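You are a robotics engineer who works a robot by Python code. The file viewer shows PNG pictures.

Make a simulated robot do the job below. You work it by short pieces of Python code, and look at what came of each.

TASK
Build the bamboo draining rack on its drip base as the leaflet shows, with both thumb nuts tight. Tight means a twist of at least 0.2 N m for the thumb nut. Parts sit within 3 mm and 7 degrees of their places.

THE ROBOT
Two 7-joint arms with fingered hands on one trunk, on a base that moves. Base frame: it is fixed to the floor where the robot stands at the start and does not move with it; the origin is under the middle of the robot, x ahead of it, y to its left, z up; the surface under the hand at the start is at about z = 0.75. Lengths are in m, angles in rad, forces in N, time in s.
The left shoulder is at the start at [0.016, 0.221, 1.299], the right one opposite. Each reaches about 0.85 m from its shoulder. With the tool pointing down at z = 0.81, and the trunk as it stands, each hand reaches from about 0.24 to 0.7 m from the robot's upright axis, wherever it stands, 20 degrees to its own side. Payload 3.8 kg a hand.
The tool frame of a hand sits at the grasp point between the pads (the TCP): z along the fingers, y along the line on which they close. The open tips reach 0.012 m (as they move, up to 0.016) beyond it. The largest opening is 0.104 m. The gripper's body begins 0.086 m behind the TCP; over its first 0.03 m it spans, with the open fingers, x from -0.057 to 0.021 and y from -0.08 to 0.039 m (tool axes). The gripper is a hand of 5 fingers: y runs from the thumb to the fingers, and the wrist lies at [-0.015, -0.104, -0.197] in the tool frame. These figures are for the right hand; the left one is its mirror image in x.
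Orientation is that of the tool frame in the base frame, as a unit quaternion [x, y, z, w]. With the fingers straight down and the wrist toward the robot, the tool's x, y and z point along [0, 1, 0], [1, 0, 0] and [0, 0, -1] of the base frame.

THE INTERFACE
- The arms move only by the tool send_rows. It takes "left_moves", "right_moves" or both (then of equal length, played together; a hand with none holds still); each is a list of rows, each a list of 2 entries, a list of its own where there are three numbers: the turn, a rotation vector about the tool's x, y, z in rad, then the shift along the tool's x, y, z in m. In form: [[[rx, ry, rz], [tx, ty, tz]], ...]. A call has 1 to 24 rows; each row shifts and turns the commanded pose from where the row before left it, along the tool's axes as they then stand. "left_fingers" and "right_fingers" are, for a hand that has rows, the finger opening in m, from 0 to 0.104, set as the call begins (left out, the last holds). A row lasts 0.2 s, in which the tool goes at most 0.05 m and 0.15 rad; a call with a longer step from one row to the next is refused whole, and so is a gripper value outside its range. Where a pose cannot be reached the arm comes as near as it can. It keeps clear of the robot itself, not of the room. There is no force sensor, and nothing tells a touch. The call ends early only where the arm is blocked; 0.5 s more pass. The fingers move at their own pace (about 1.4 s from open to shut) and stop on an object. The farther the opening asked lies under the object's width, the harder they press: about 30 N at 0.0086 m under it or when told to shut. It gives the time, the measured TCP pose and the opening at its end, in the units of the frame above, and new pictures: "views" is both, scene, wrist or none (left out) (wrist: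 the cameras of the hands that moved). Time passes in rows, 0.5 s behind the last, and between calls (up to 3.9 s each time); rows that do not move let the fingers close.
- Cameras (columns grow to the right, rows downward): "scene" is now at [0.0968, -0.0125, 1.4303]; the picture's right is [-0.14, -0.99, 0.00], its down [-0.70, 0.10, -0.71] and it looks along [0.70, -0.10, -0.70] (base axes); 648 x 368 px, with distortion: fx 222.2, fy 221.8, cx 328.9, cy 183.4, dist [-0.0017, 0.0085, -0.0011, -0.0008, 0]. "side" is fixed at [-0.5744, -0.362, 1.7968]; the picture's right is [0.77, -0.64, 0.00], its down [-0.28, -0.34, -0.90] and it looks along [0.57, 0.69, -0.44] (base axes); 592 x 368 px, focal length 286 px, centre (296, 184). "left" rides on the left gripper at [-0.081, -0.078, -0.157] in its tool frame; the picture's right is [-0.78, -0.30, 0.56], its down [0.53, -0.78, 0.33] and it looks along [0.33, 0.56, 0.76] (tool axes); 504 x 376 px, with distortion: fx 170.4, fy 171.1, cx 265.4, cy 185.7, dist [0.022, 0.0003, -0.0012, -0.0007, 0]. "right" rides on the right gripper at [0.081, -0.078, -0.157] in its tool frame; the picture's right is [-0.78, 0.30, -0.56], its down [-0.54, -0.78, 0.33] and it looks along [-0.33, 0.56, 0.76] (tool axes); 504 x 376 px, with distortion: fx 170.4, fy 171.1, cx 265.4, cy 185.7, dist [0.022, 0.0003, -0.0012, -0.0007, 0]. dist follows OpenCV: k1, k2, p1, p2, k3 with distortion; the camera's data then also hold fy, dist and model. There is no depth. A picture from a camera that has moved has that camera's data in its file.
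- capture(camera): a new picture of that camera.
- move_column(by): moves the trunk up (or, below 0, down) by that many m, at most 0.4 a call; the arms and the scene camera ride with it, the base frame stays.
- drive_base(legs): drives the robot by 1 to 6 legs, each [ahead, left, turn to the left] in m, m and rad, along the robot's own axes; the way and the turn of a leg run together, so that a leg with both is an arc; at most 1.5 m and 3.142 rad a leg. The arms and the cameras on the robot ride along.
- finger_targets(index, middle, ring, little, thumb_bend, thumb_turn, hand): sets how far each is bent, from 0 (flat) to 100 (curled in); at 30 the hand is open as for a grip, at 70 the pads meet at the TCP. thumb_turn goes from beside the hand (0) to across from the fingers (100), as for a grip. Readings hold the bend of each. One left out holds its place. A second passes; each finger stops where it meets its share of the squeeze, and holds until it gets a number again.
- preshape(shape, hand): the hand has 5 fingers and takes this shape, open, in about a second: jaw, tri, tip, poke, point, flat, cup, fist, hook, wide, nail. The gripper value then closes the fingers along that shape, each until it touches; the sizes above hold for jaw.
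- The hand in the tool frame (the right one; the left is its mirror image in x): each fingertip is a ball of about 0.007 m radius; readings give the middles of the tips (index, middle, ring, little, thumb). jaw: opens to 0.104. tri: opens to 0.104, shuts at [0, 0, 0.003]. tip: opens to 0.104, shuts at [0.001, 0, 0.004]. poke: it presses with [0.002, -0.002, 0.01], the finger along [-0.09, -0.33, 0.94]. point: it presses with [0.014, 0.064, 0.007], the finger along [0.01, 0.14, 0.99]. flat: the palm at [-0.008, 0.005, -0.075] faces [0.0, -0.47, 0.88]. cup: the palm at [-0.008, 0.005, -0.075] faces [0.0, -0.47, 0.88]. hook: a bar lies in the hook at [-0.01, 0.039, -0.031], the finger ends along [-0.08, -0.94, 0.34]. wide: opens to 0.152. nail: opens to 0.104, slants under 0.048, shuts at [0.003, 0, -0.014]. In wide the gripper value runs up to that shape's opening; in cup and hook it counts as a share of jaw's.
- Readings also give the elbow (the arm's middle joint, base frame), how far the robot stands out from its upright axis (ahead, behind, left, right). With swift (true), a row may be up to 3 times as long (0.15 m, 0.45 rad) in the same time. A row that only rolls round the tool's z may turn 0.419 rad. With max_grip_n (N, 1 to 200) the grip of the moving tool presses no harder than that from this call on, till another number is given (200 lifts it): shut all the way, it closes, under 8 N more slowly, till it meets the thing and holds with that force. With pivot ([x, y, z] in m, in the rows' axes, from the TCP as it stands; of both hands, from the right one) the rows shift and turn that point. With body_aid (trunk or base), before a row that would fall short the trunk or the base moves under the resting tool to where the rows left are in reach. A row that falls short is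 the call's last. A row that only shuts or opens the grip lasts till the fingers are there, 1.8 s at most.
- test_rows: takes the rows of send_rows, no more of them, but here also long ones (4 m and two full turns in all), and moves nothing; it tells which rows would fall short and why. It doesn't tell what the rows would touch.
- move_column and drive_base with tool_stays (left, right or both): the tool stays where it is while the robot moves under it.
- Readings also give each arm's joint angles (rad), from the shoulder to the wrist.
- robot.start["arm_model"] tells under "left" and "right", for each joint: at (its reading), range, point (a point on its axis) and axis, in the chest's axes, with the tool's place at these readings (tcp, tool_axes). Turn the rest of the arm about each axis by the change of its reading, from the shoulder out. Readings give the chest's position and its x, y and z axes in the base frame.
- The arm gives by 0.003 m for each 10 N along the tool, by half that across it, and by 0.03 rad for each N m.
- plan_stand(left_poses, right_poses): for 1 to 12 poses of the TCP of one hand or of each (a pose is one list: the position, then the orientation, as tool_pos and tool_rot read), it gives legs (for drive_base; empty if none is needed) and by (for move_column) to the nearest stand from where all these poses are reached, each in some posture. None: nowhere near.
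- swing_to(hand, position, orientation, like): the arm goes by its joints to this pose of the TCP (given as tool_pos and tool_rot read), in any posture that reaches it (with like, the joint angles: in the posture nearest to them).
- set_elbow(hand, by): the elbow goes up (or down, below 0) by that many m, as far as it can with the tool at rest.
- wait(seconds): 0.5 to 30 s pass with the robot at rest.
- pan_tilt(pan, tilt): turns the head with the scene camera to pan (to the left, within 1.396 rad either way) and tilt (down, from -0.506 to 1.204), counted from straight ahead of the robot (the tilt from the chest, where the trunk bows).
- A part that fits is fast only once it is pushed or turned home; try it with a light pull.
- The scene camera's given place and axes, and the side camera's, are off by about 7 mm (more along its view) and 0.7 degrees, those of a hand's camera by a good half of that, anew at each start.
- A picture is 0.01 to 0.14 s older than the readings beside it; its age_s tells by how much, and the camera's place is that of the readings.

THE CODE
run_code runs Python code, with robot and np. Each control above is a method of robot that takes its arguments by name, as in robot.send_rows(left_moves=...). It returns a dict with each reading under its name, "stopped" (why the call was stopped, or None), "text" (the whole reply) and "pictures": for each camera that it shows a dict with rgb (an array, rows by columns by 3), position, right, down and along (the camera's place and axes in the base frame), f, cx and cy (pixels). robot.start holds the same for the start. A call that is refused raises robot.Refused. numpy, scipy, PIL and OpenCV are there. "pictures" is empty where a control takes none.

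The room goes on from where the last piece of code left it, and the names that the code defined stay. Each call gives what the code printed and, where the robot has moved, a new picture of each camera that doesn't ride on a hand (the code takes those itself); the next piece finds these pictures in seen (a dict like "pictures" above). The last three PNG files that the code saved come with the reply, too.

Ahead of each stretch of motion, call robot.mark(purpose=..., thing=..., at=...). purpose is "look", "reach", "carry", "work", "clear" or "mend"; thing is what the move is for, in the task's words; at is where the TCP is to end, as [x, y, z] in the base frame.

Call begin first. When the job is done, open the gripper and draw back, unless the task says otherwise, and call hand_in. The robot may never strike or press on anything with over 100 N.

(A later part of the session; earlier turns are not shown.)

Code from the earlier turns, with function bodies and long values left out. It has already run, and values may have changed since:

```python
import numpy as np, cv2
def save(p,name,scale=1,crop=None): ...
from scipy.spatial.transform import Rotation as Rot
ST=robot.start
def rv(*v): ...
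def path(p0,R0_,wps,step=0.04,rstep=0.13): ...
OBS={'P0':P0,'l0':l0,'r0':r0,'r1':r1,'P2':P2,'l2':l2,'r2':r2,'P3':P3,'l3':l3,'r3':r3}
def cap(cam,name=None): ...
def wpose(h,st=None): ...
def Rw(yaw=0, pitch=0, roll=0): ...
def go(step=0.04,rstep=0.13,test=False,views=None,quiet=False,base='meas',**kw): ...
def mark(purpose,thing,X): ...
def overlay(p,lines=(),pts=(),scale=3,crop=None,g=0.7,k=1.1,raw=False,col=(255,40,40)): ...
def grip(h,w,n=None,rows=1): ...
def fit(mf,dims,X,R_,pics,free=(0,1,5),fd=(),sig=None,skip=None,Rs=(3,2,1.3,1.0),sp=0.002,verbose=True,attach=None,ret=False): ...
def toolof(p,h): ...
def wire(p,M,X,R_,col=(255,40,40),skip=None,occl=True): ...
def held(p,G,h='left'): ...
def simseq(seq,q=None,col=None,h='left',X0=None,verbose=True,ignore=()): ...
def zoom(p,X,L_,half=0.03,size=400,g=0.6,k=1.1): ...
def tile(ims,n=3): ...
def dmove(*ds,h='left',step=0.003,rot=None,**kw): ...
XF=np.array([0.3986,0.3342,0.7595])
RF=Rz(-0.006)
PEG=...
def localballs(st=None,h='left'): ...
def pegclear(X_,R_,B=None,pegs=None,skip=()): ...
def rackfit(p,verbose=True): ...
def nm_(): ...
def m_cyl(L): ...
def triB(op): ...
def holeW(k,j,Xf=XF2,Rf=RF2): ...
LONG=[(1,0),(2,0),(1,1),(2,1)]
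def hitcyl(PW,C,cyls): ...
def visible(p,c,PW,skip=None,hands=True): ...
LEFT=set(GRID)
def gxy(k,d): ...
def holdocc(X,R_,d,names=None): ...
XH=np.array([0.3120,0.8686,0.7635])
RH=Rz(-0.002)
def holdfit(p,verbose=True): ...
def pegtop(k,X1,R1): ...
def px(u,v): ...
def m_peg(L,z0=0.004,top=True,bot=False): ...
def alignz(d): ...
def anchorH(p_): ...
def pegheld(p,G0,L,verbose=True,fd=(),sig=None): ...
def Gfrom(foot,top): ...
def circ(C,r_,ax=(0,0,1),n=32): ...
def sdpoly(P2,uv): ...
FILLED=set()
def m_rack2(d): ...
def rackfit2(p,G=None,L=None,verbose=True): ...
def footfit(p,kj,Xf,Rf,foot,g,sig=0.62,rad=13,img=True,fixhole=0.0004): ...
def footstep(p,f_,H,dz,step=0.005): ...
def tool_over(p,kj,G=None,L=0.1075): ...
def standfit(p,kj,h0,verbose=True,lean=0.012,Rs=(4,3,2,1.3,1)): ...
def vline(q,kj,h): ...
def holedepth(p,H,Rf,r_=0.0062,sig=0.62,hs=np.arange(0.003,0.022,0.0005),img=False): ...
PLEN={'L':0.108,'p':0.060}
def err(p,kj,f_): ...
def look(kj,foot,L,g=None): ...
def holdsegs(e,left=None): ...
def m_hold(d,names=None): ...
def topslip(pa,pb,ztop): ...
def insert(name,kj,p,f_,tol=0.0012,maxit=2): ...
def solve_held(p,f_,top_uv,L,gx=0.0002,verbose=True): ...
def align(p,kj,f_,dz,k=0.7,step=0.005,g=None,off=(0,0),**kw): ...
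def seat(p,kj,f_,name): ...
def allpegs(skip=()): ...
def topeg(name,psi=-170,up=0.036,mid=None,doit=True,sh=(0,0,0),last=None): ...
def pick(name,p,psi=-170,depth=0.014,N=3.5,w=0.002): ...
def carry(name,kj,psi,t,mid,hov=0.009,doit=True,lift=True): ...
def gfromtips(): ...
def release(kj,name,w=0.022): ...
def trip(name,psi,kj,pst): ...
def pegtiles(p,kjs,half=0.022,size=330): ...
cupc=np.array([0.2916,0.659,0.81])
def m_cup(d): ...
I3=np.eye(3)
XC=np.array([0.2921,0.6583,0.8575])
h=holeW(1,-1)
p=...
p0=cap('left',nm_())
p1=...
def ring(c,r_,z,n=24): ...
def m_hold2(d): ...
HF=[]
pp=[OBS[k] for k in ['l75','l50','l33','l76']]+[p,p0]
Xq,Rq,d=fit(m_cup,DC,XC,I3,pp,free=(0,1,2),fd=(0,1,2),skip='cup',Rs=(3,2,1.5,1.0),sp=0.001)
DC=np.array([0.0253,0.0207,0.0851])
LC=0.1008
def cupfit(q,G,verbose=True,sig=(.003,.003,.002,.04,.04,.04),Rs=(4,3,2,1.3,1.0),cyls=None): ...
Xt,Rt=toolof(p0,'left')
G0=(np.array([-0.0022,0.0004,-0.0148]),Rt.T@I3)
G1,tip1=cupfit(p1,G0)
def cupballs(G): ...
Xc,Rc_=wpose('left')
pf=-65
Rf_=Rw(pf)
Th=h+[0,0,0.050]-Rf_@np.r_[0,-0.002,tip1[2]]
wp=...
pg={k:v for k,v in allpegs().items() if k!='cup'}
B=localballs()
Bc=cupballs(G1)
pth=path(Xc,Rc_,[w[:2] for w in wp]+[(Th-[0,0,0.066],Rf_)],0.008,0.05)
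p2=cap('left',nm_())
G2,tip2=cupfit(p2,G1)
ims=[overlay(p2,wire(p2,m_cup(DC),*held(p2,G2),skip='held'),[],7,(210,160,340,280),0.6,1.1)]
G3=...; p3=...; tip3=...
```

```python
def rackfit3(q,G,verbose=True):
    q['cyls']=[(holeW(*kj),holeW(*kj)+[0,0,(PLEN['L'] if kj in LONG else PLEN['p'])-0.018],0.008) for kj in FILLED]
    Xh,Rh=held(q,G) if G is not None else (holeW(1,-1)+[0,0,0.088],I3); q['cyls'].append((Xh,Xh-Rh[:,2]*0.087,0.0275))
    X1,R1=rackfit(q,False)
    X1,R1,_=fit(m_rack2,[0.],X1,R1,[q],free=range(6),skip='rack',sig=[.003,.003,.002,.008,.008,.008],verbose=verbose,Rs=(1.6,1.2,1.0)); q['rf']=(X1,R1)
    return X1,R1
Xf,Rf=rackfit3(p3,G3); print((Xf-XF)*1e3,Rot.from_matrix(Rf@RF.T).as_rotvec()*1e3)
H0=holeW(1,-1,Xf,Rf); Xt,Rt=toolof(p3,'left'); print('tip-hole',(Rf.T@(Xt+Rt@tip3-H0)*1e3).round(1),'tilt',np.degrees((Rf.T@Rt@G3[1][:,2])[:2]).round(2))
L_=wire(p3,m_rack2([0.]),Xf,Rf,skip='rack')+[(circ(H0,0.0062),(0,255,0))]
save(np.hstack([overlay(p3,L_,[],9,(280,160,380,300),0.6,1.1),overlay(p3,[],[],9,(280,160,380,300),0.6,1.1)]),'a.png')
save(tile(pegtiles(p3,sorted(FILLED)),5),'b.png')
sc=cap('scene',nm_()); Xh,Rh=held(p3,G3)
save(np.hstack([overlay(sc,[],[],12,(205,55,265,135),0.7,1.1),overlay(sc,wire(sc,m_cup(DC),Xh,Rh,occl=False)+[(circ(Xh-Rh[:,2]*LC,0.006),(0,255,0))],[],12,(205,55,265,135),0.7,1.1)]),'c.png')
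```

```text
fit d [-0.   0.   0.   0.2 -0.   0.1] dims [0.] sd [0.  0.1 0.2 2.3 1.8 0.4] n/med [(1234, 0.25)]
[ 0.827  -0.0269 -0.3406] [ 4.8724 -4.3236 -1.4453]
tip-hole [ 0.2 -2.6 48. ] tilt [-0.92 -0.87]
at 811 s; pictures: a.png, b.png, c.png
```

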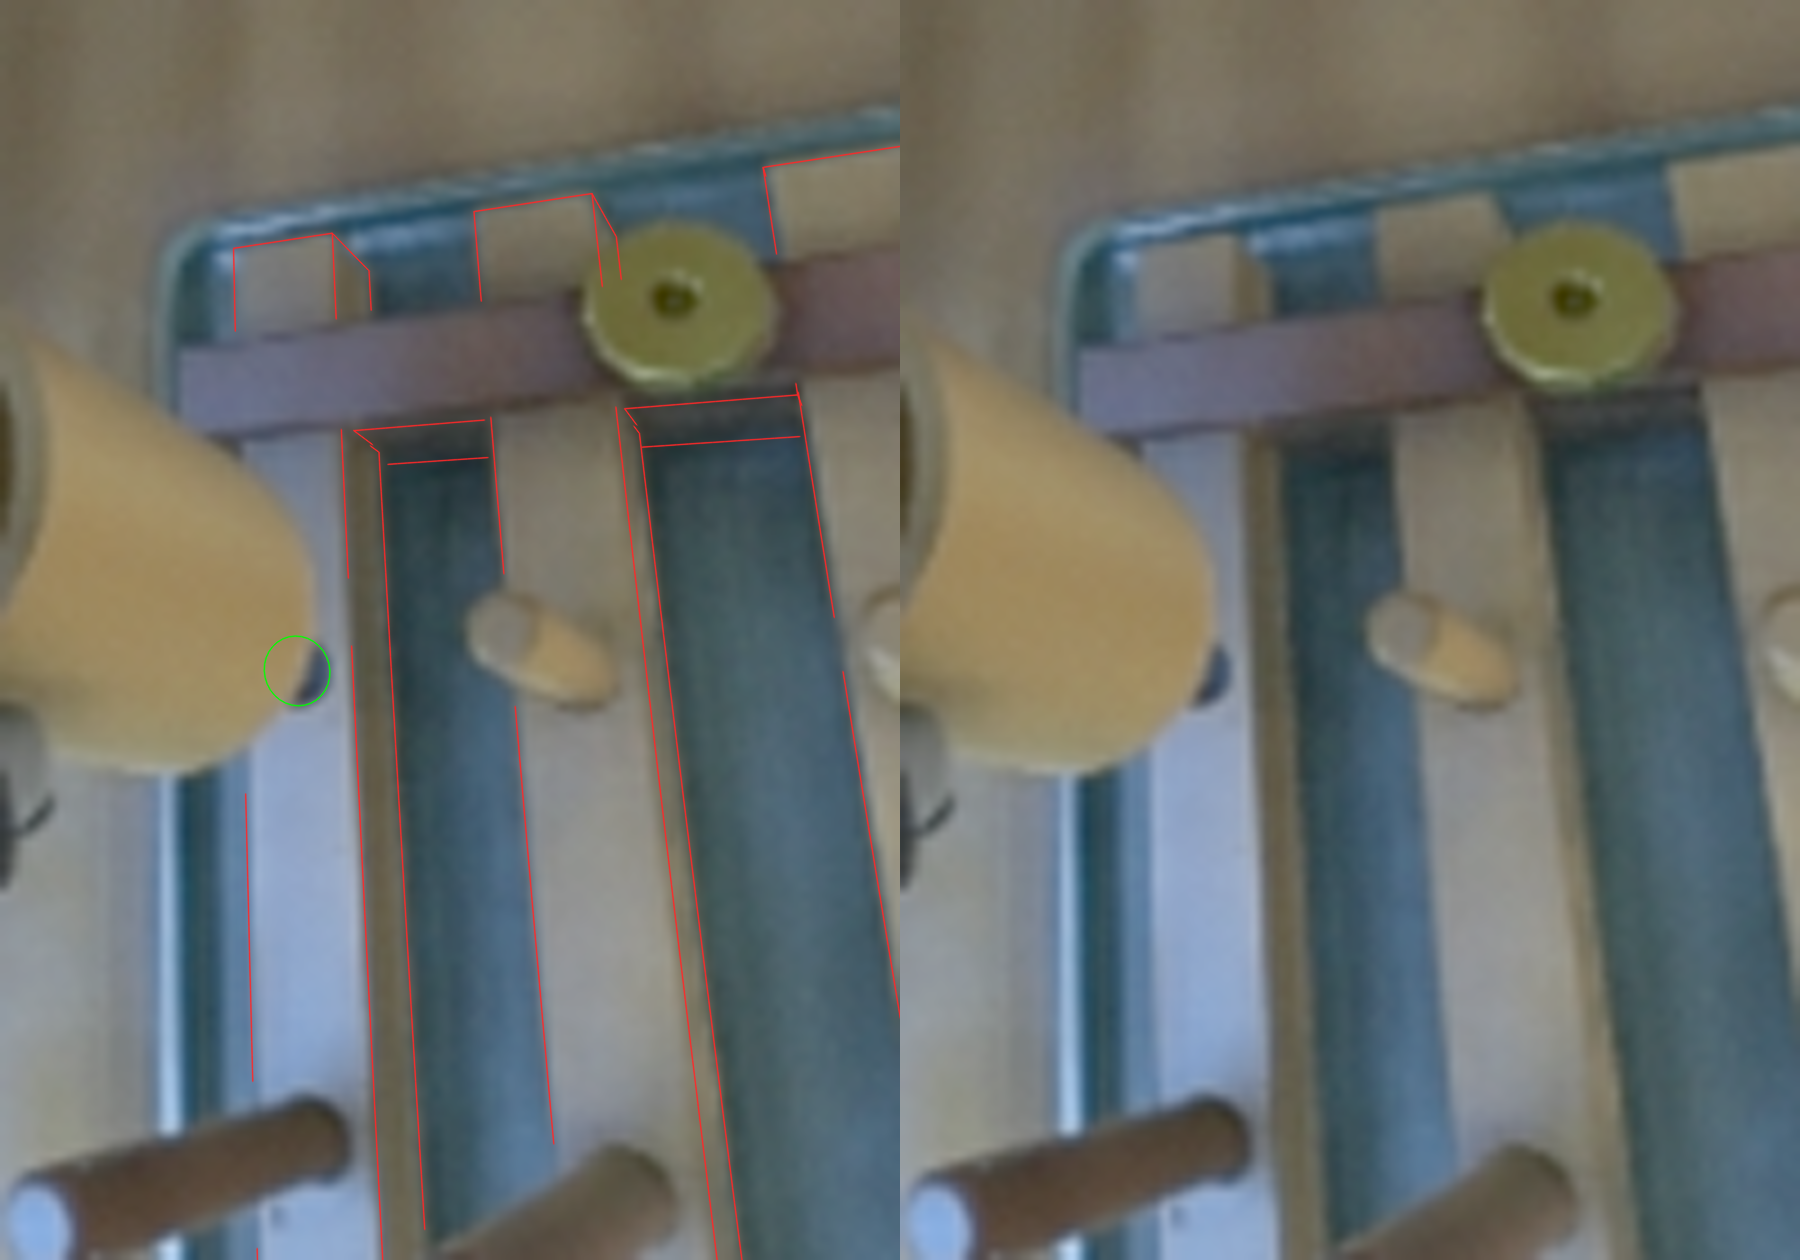

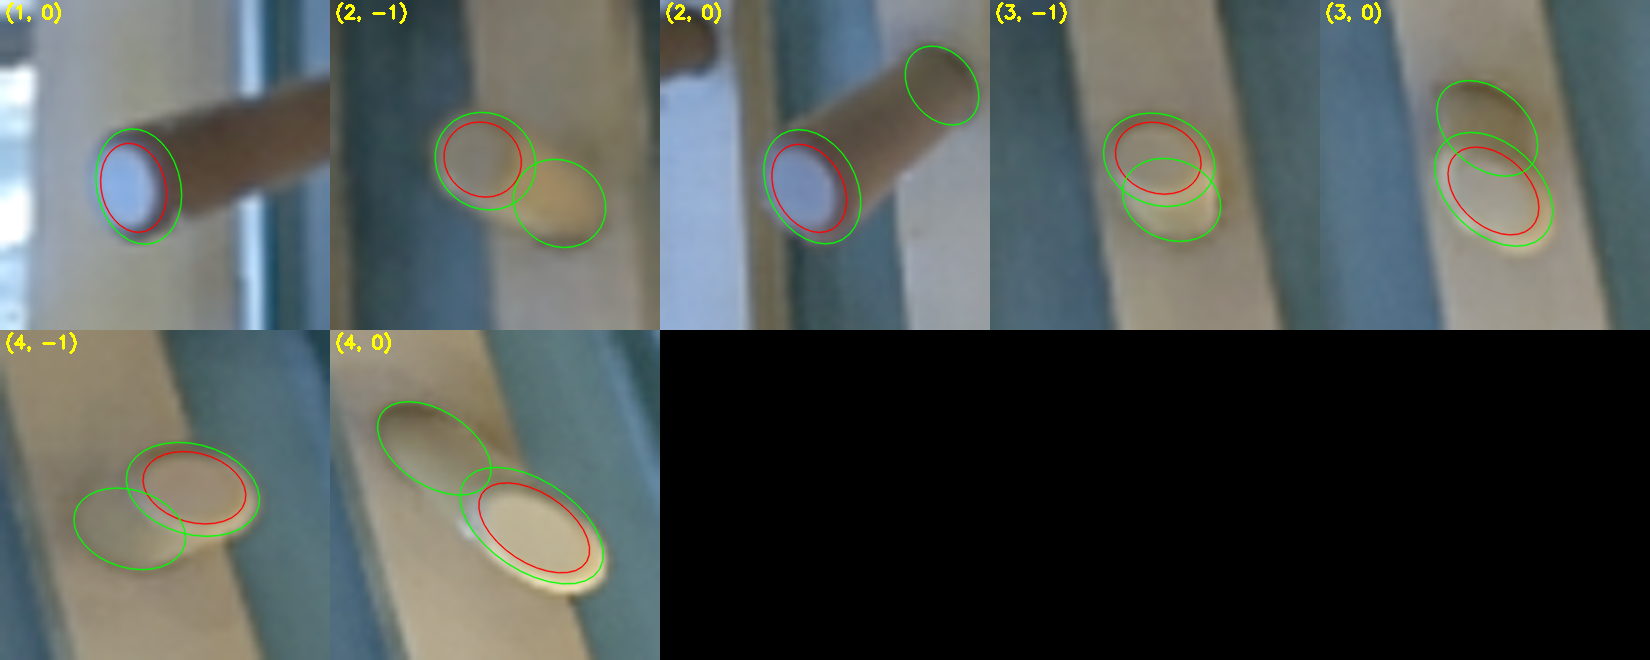

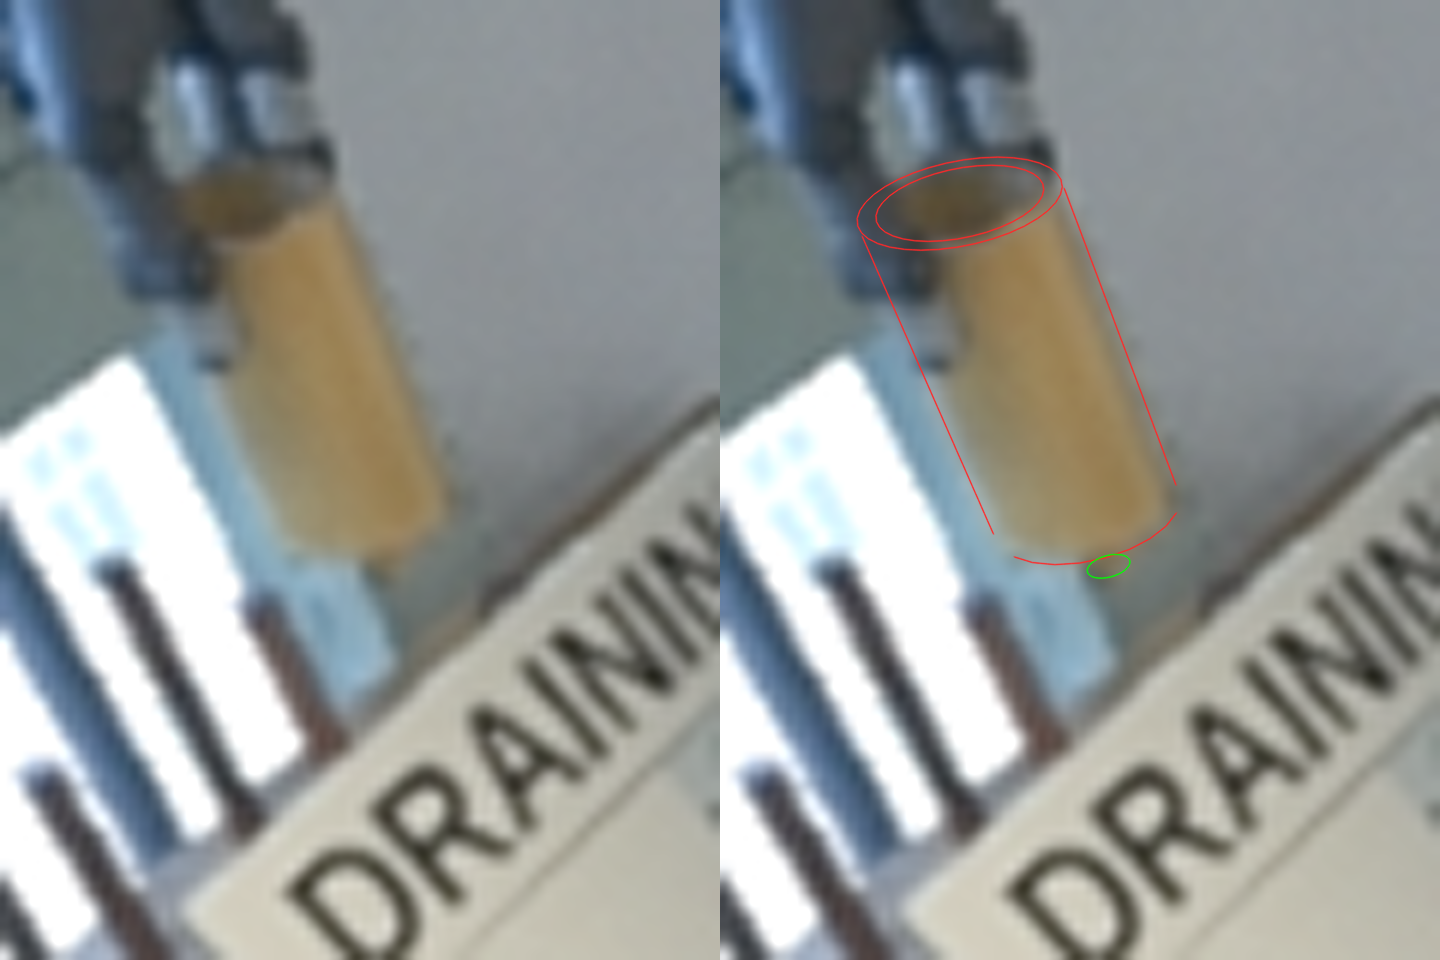

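```python
def cuplook(G,name='a.png',sig=(.002,.002,.001,.03,.03,.03)):
    q=cap('left',nm_()); G_,tip=cupfit(q,G,sig=sig,Rs=(3,2,1.3,1.0)); Xf,Rf=rackfit3(q,G_,False); H0=holeW(1,-1,Xf,Rf); Xt,Rt=toolof(q,'left')
    e=Rf.T@(Xt+Rt@tip-H0); print('tip-hole',(e*1e3).round(1),'tilt',np.degrees((Rf.T@Rt@G_[1][:,2])[:2]).round(2),'tool over hole',((Xt-H0)*1e3).round(1),(np.array(ST['left_fingertips'])[[0,1,4]]*1e3).round(1).tolist())
    L_=wire(q,m_rack2([0.]),Xf,Rf,skip='rack')+[(circ(H0,0.0062),(0,255,0))]+wire({**q,'cyls':None},m_cup(DC),*held(q,G_),col=(255,255,0),skip='held')
    save(np.hstack([overlay(q,L_,[],6,(230,150,380,290),0.6,1.1),overlay(q,[],[],6,(230,150,380,290),0.6,1.1)]),name); return q,G_,tip,e
Xt,Rt=toolof(p3,'left'); ax=Rt@G3[1][:,2]; w=np.cross(ax,Rf[:,2])*0.8
d=H0+[0,0,0.007]-rv(w)@Rt@tip3-Xt; print((d*1e3).round(1),np.degrees(w).round(2))
dmove((d[0],d[1],d[2]*0.7,*w),(0,0,d[2]*0.3),step=0.011)
p4,G4,tip4,e=cuplook(G3)
```

```text
[  1.1   3.9 -41. ] [-0.69  0.74  0.  ]
left at [0.4737 0.2572 0.8873] err mm [ 1.6 -3.7 -2.8] rot mrad [-4.  2.  4.] grip 0.0381 elbow [0.275 0.642 1.07 ] q [ 1.38  0.93 -0.74  0.58  1.06 -1.01 -0.05]
fit d [  0.9   0.3   0.9   1.2 -13.9   0. ] dims [25.3 20.7 85.1] sd [0.2 0.2 0.4 2.2 2. ] n/med [(322, 0.21)]
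  rim [ -4.4   0.5 -13.3] tip [-3.4 -0.5 87.5] tilt in tool [ 0.53 -0.57]
tip-hole [-0.4 -1.   4.4] tilt [0.83 0.31] tool over hole [ 4.1  0.9 91.8] [[-9.1, 27.1, 4.4], [9.0, 24.1, 3.6], [0.6, -30.1, 2.9]]
at 812 s; pictures: scene, side, a.png
```

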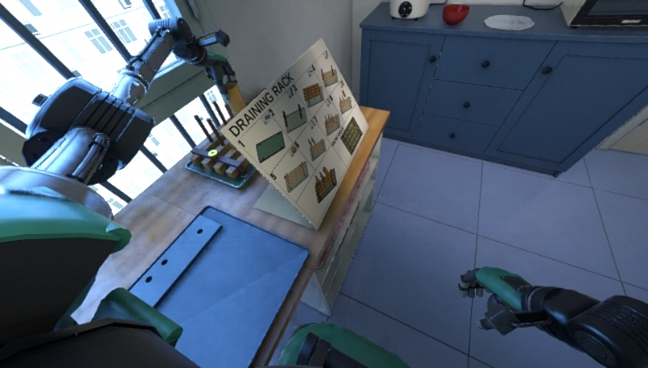

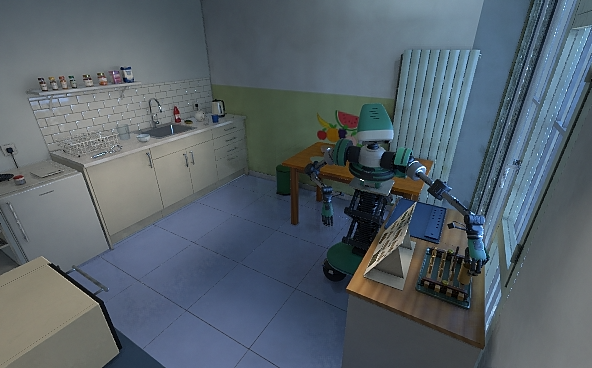

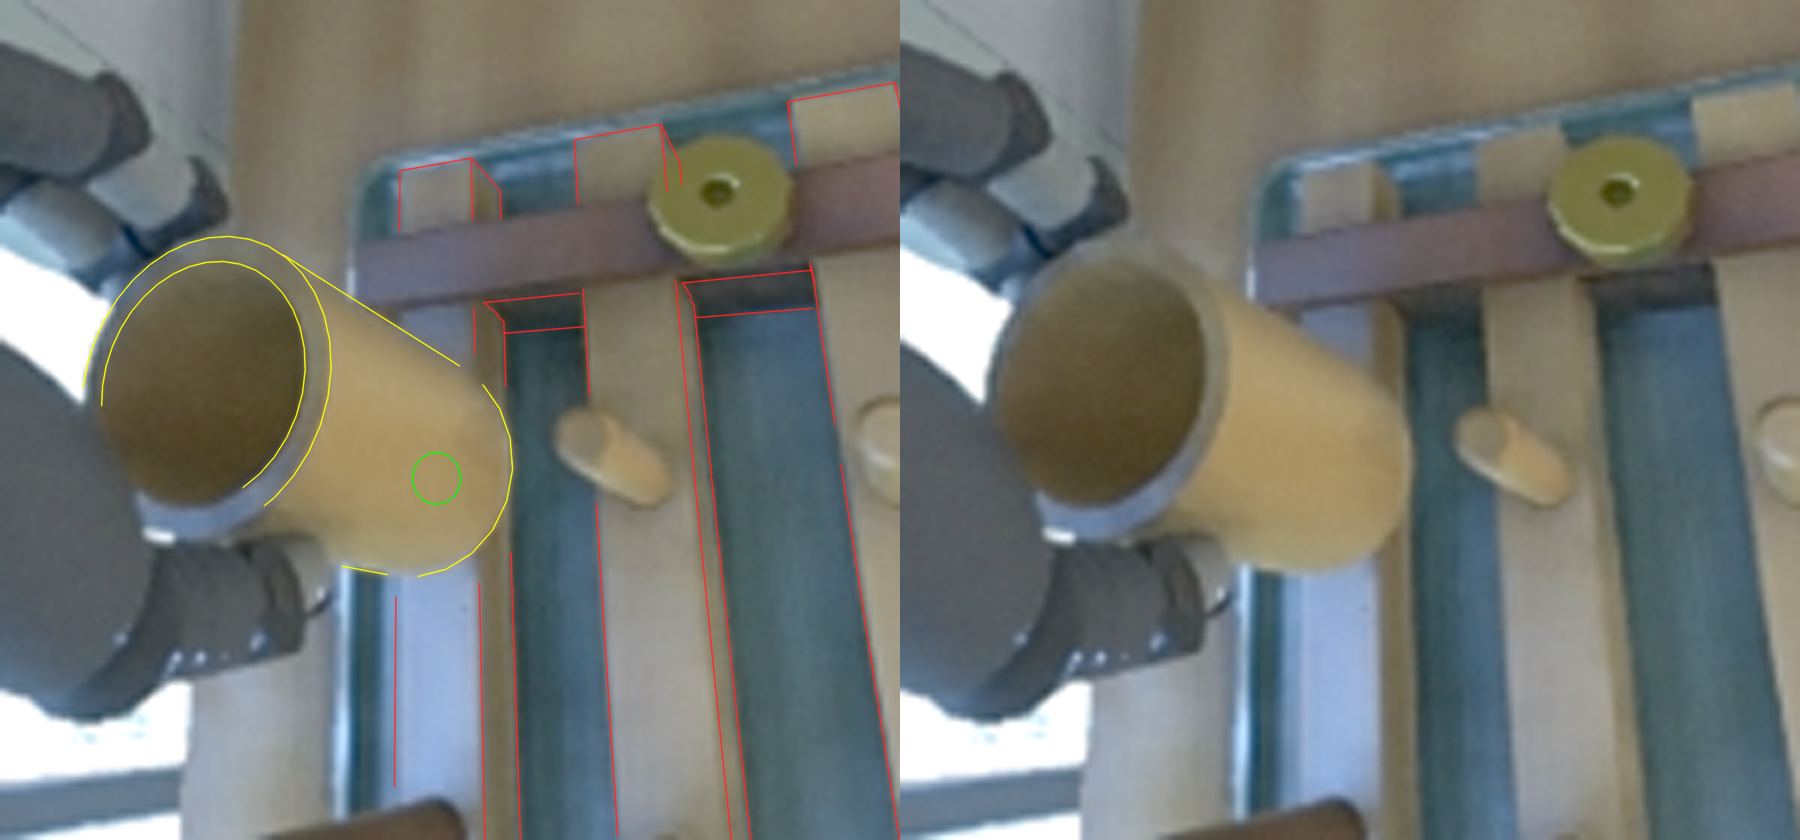

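```python
dmove((0.0004,0.0007,-0.001),(0,0,-0.0095),step=0.003)
p5,G5,tip5,e=cuplook(G4)
```

```text
left at [0.4751 0.2598 0.8793] err mm [ 2.6 -1.7 -0.3] rot mrad [-3. -0.  0.] grip 0.0381 elbow [0.275 0.641 1.068] q [ 1.36  0.93 -0.74  0.58  1.06 -1.   -0.05]
fit d [-0.2 -0.1 -0.1  0.1  7.9  0. ] dims [25.3 20.7 85.1] sd [0.1 0.2 0.3 2.1 1.9] n/med [(335, 0.22)]
  rim [ -4.5   0.4 -13.4] tip [-2.8 -0.7 87.4] tilt in tool [ 0.98 -0.58]
tip-hole [ 0.3 -0.4 -3.5] tilt [ 0.26 -0.03] tool over hole [ 4.4  1.4 83.8] [[-9.1, 27.1, 4.4], [9.0, 24.1, 3.6], [0.6, -30.1, 2.9]]
at 814 s; pictures: scene, side, a.png
```

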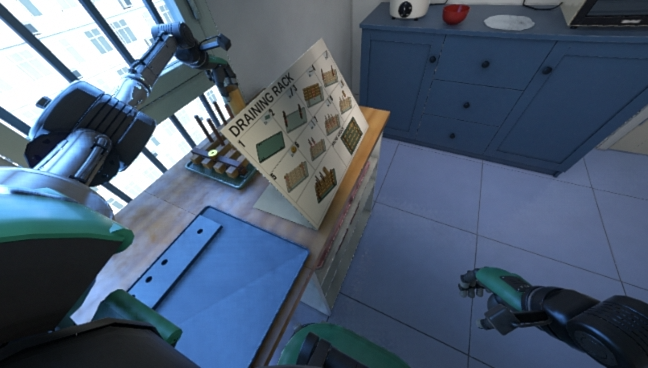

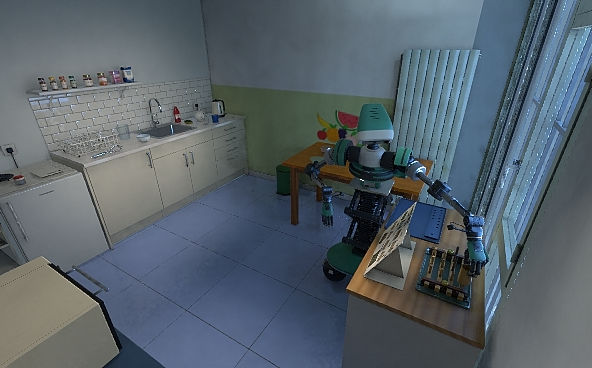

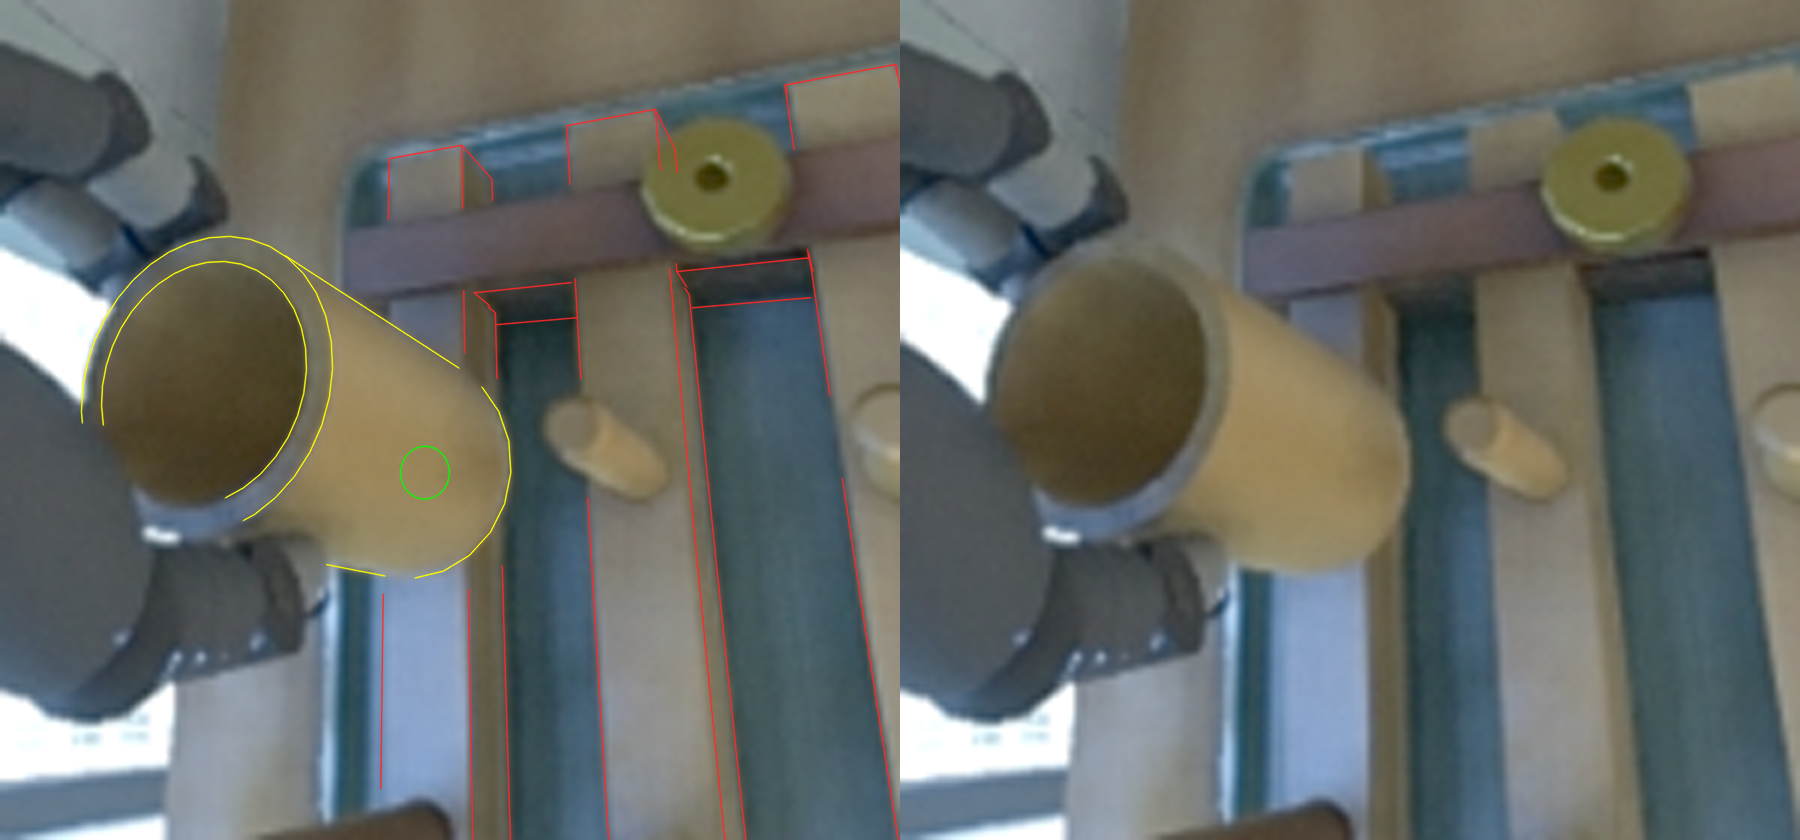

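```python
mark('work','cup',wpose('left')[0]-[0,0,0.012]); dmove((-0.0003,0.0002,-0.004),(0,0,-0.0095),step=0.0035)
p6,G6,tip6,e=cuplook(G5,sig=(.002,.002,.003,.03,.03,.03))
```

```text
left at [0.4737 0.259  0.8692] err mm [ 1.5 -2.7  3.1] rot mrad [-4. -2.  0.] grip 0.0394 elbow [0.271 0.642 1.062] q [ 1.33  0.92 -0.73  0.57  1.06 -0.97 -0.05]
fit d [-0.7  0.  -1.4  0.5 14.7  0. ] dims [25.3 20.7 85.1] sd [0.1 0.2 0.3 2.  1.8] n/med [(339, 0.19)]
  rim [ -5.2   0.4 -14.8] tip [-2.  -0.7 85.9] tilt in tool [ 1.83 -0.6 ]
tip-hole [  0.4  -0.2 -13. ] tilt [-0.42 -0.23] tool over hole [ 3.6  1.7 72.9] [[-9.1, 27.1, 4.4], [8.5, 22.6, 3.4], [0.6, -30.1, 2.9]]
at 815 s; pictures: scene, side, a.png
```

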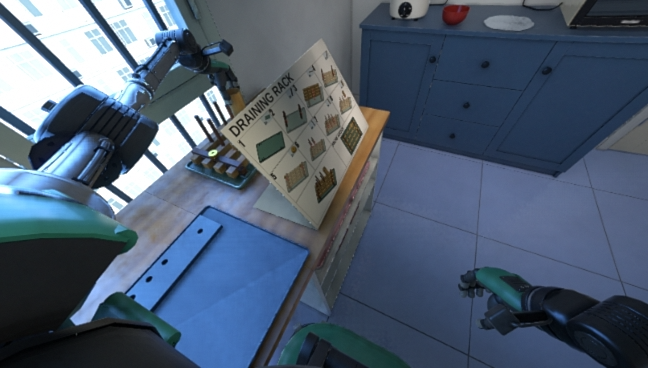

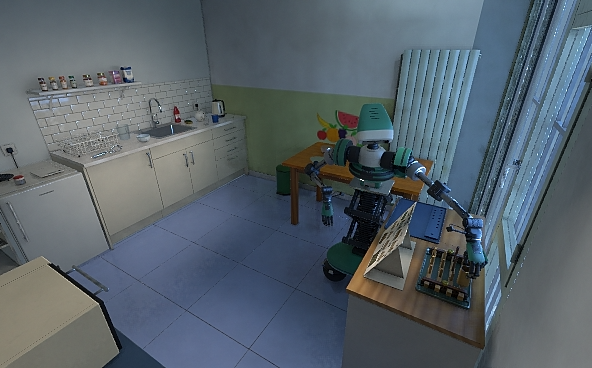

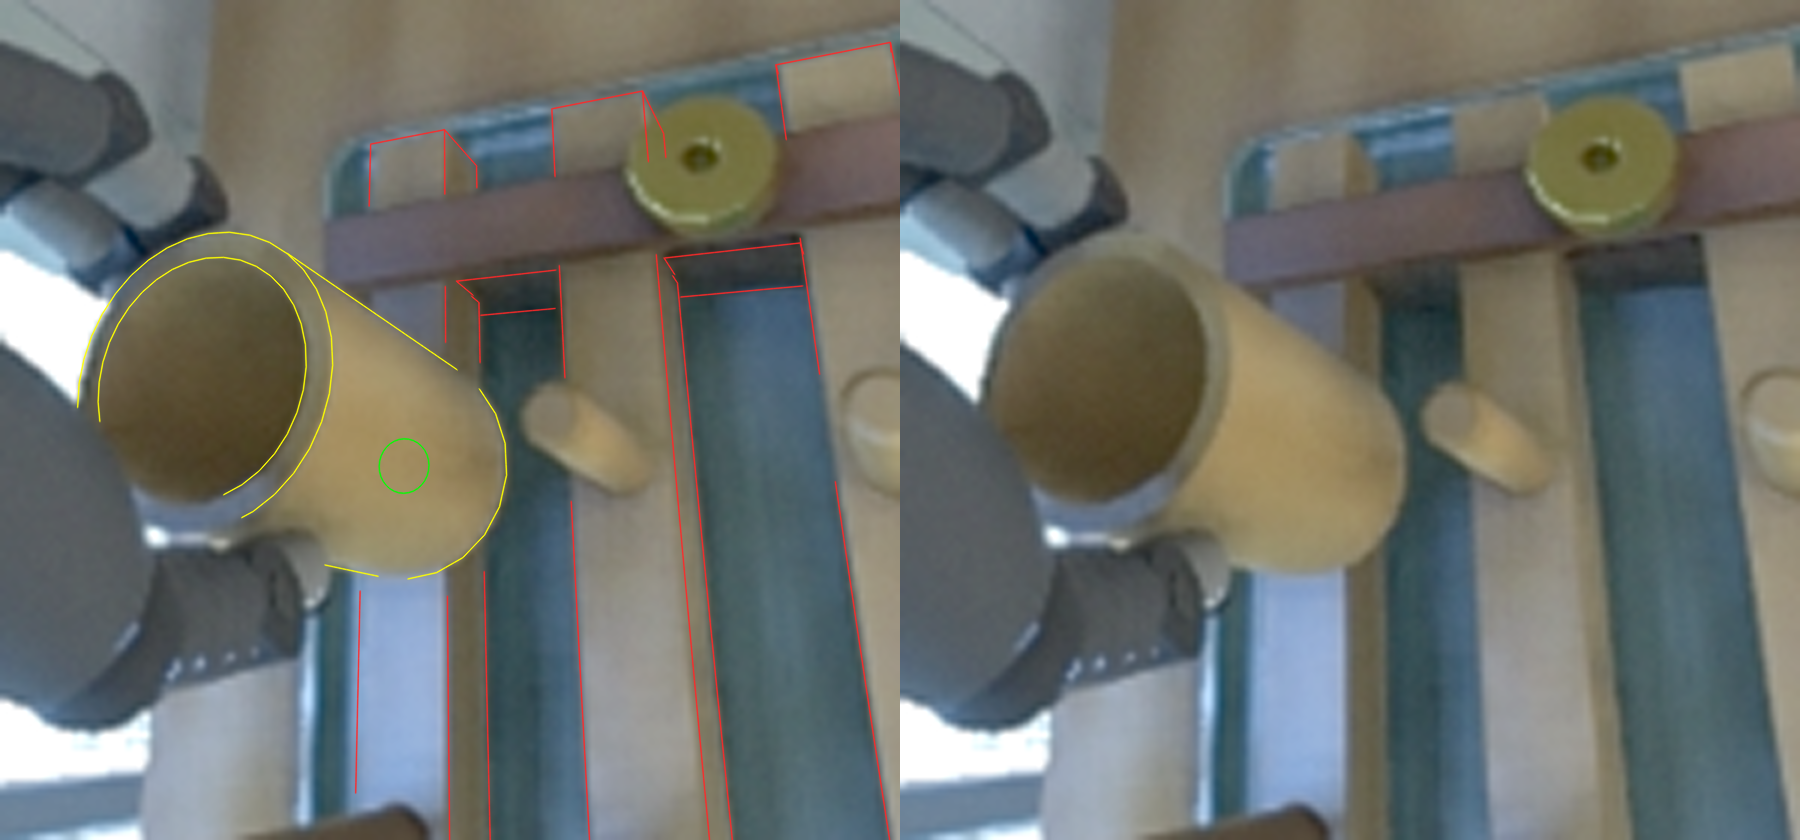

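```python
Xc,Rc_=wpose('left'); pg=allpegs(); pg['cup']=(holeW(1,-1)[:2],0.0255,0.884)
w1=[(Xc+[0,0,0.045],Rc_,0.016),((0.452,0.275,0.95),Rw(-72),0.03),((0.405,0.33,0.975),Rw(-98),0.035)]
w2=[((0.36,0.45,0.975),Rw(-122)),((0.325,0.60,0.96),Rw(-140))]
B=triB(0.066); print([pegclear(X_,Rr,B,pg)[0][:2] for X_,Rr in path(Xc,Rc_,[w[:2] for w in w1],0.012,0.05)])
q,w,e_=simseq(w1+w2,verbose=True)
if go(left=w1+w2,test=True):
    mark('clear','cup',np.array(w2[-1][0])); grip('left',0.066,10)
    p7=cap('left',nm_()); G7,tip7=cupfit(p7,G6,sig=(.003,.003,.004,.03,.03,.03)); Xf,Rf=rackfit3(p7,G7,False); Xt,Rt=toolof(p7,'left')
    print('tip-hole',(Rf.T@(Xt+Rt@tip7-holeW(1,-1,Xf,Rf))*1e3).round(1),'tilt',np.degrees((Rf.T@Rt@G7[1][:,2])[:2]).round(2))
    save(overlay(p7,wire({**p7,'cyls':None},m_cup(DC),*held(p7,G7),col=(255,255,0),skip='held'),[],6,(220,150,380,290),0.6,1.1),'a.png')
    if np.abs(G7[0][:2]-G6[0][:2]).max()<0.004:
        go(left=w1); p8=cap('left',nm_()); save(overlay(p8,[],[],3.5,(0,0,504,376),0.6,1.0),'b.png')
```

```text
[(6.8, 'cup'), (7.3, 'cup'), (13.3, 'cup'), (22.4, 'cup'), (30.3, 'cup'), (37.7, 'cup'), (44.9, '(2, 0)'), (50.9, '(2, 0)'), (51.7, '(2, 0)'), (53.3, '(2, 0)'), (55.5, '(2, 0)'), (58.0, '(2, 0)'), (60.5, '(2, 0)'), (63.4, '(2, 0)'), (66.7, '(2, 0)'), (70.5, '(2, 0)'), (74.5, '(2, 0)'), (78.9, '(2, 0)')]
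  [0.474 0.259 0.914] err 0.0000 clear 0.058 palm-window q [ 1.41  0.95 -0.74  0.61  1.04 -1.06 -0.03] elbow [0.277 0.645 1.079]
  [0.452 0.275 0.95 ] err 0.0001 clear 0.069 palm-window q [ 1.37  1.05 -0.71  0.84  1.1  -1.17 -0.05] elbow [0.296 0.67  1.08 ]
  [0.405 0.33  0.975] err 0.0000 clear 0.089 palm-window q [ 1.17  1.27 -0.6   1.14  1.48 -1.28 -0.4 ] elbow [0.326 0.729 1.084]
  [0.36  0.45  0.975] err 0.0001 clear 0.099 wrist-window q [ 0.88  1.82 -0.75  1.56  2.24 -1.09 -0.87] elbow [0.339 0.848 1.174]
  [0.325 0.6   0.96 ] err 0.0000 clear 0.071 wrist-handle q [ 1.13  2.25 -1.18  1.93  2.54 -1.15 -1.38] elbow [0.295 0.956 1.222]
TEST 17 rows: ['every row is in reach']
left grip 0.0645 bend [45.0, 45.0, 95.0, 97.0, 46.0, 100.0] tips [[-8.9, 40.1, 4.3], [8.9, 40.8, 4.6], [25.0, -6.4, -56.1], [35.5, -8.1, -63.1], [0.6, -40.8, 2.3]]
fit d [  1.7   0.8  -3.    4.6 -18.1   0. ] dims [25.3 20.7 85.1] sd [0.1 0.2 0.3 2.1 1.8] n/med [(351, 0.19)]
  rim [ -3.5   1.2 -17.8] tip [-2.1 -0.4 82.9] tilt in tool [ 0.79 -0.87]
tip-hole [  0.4  -0.2 -13.3] tilt [ 0.68 -0.29]
left at [0.4049 0.3321 0.9758] err mm [-0.1  2.1  0.8] rot mrad [-4. -9.  1.] grip 0.0647 elbow [0.328 0.735 1.09 ] q [ 1.18  1.3  -0.65  1.17  1.51 -1.25 -0.39]
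at 819 s; pictures: scene, side, a.png, b.png
```

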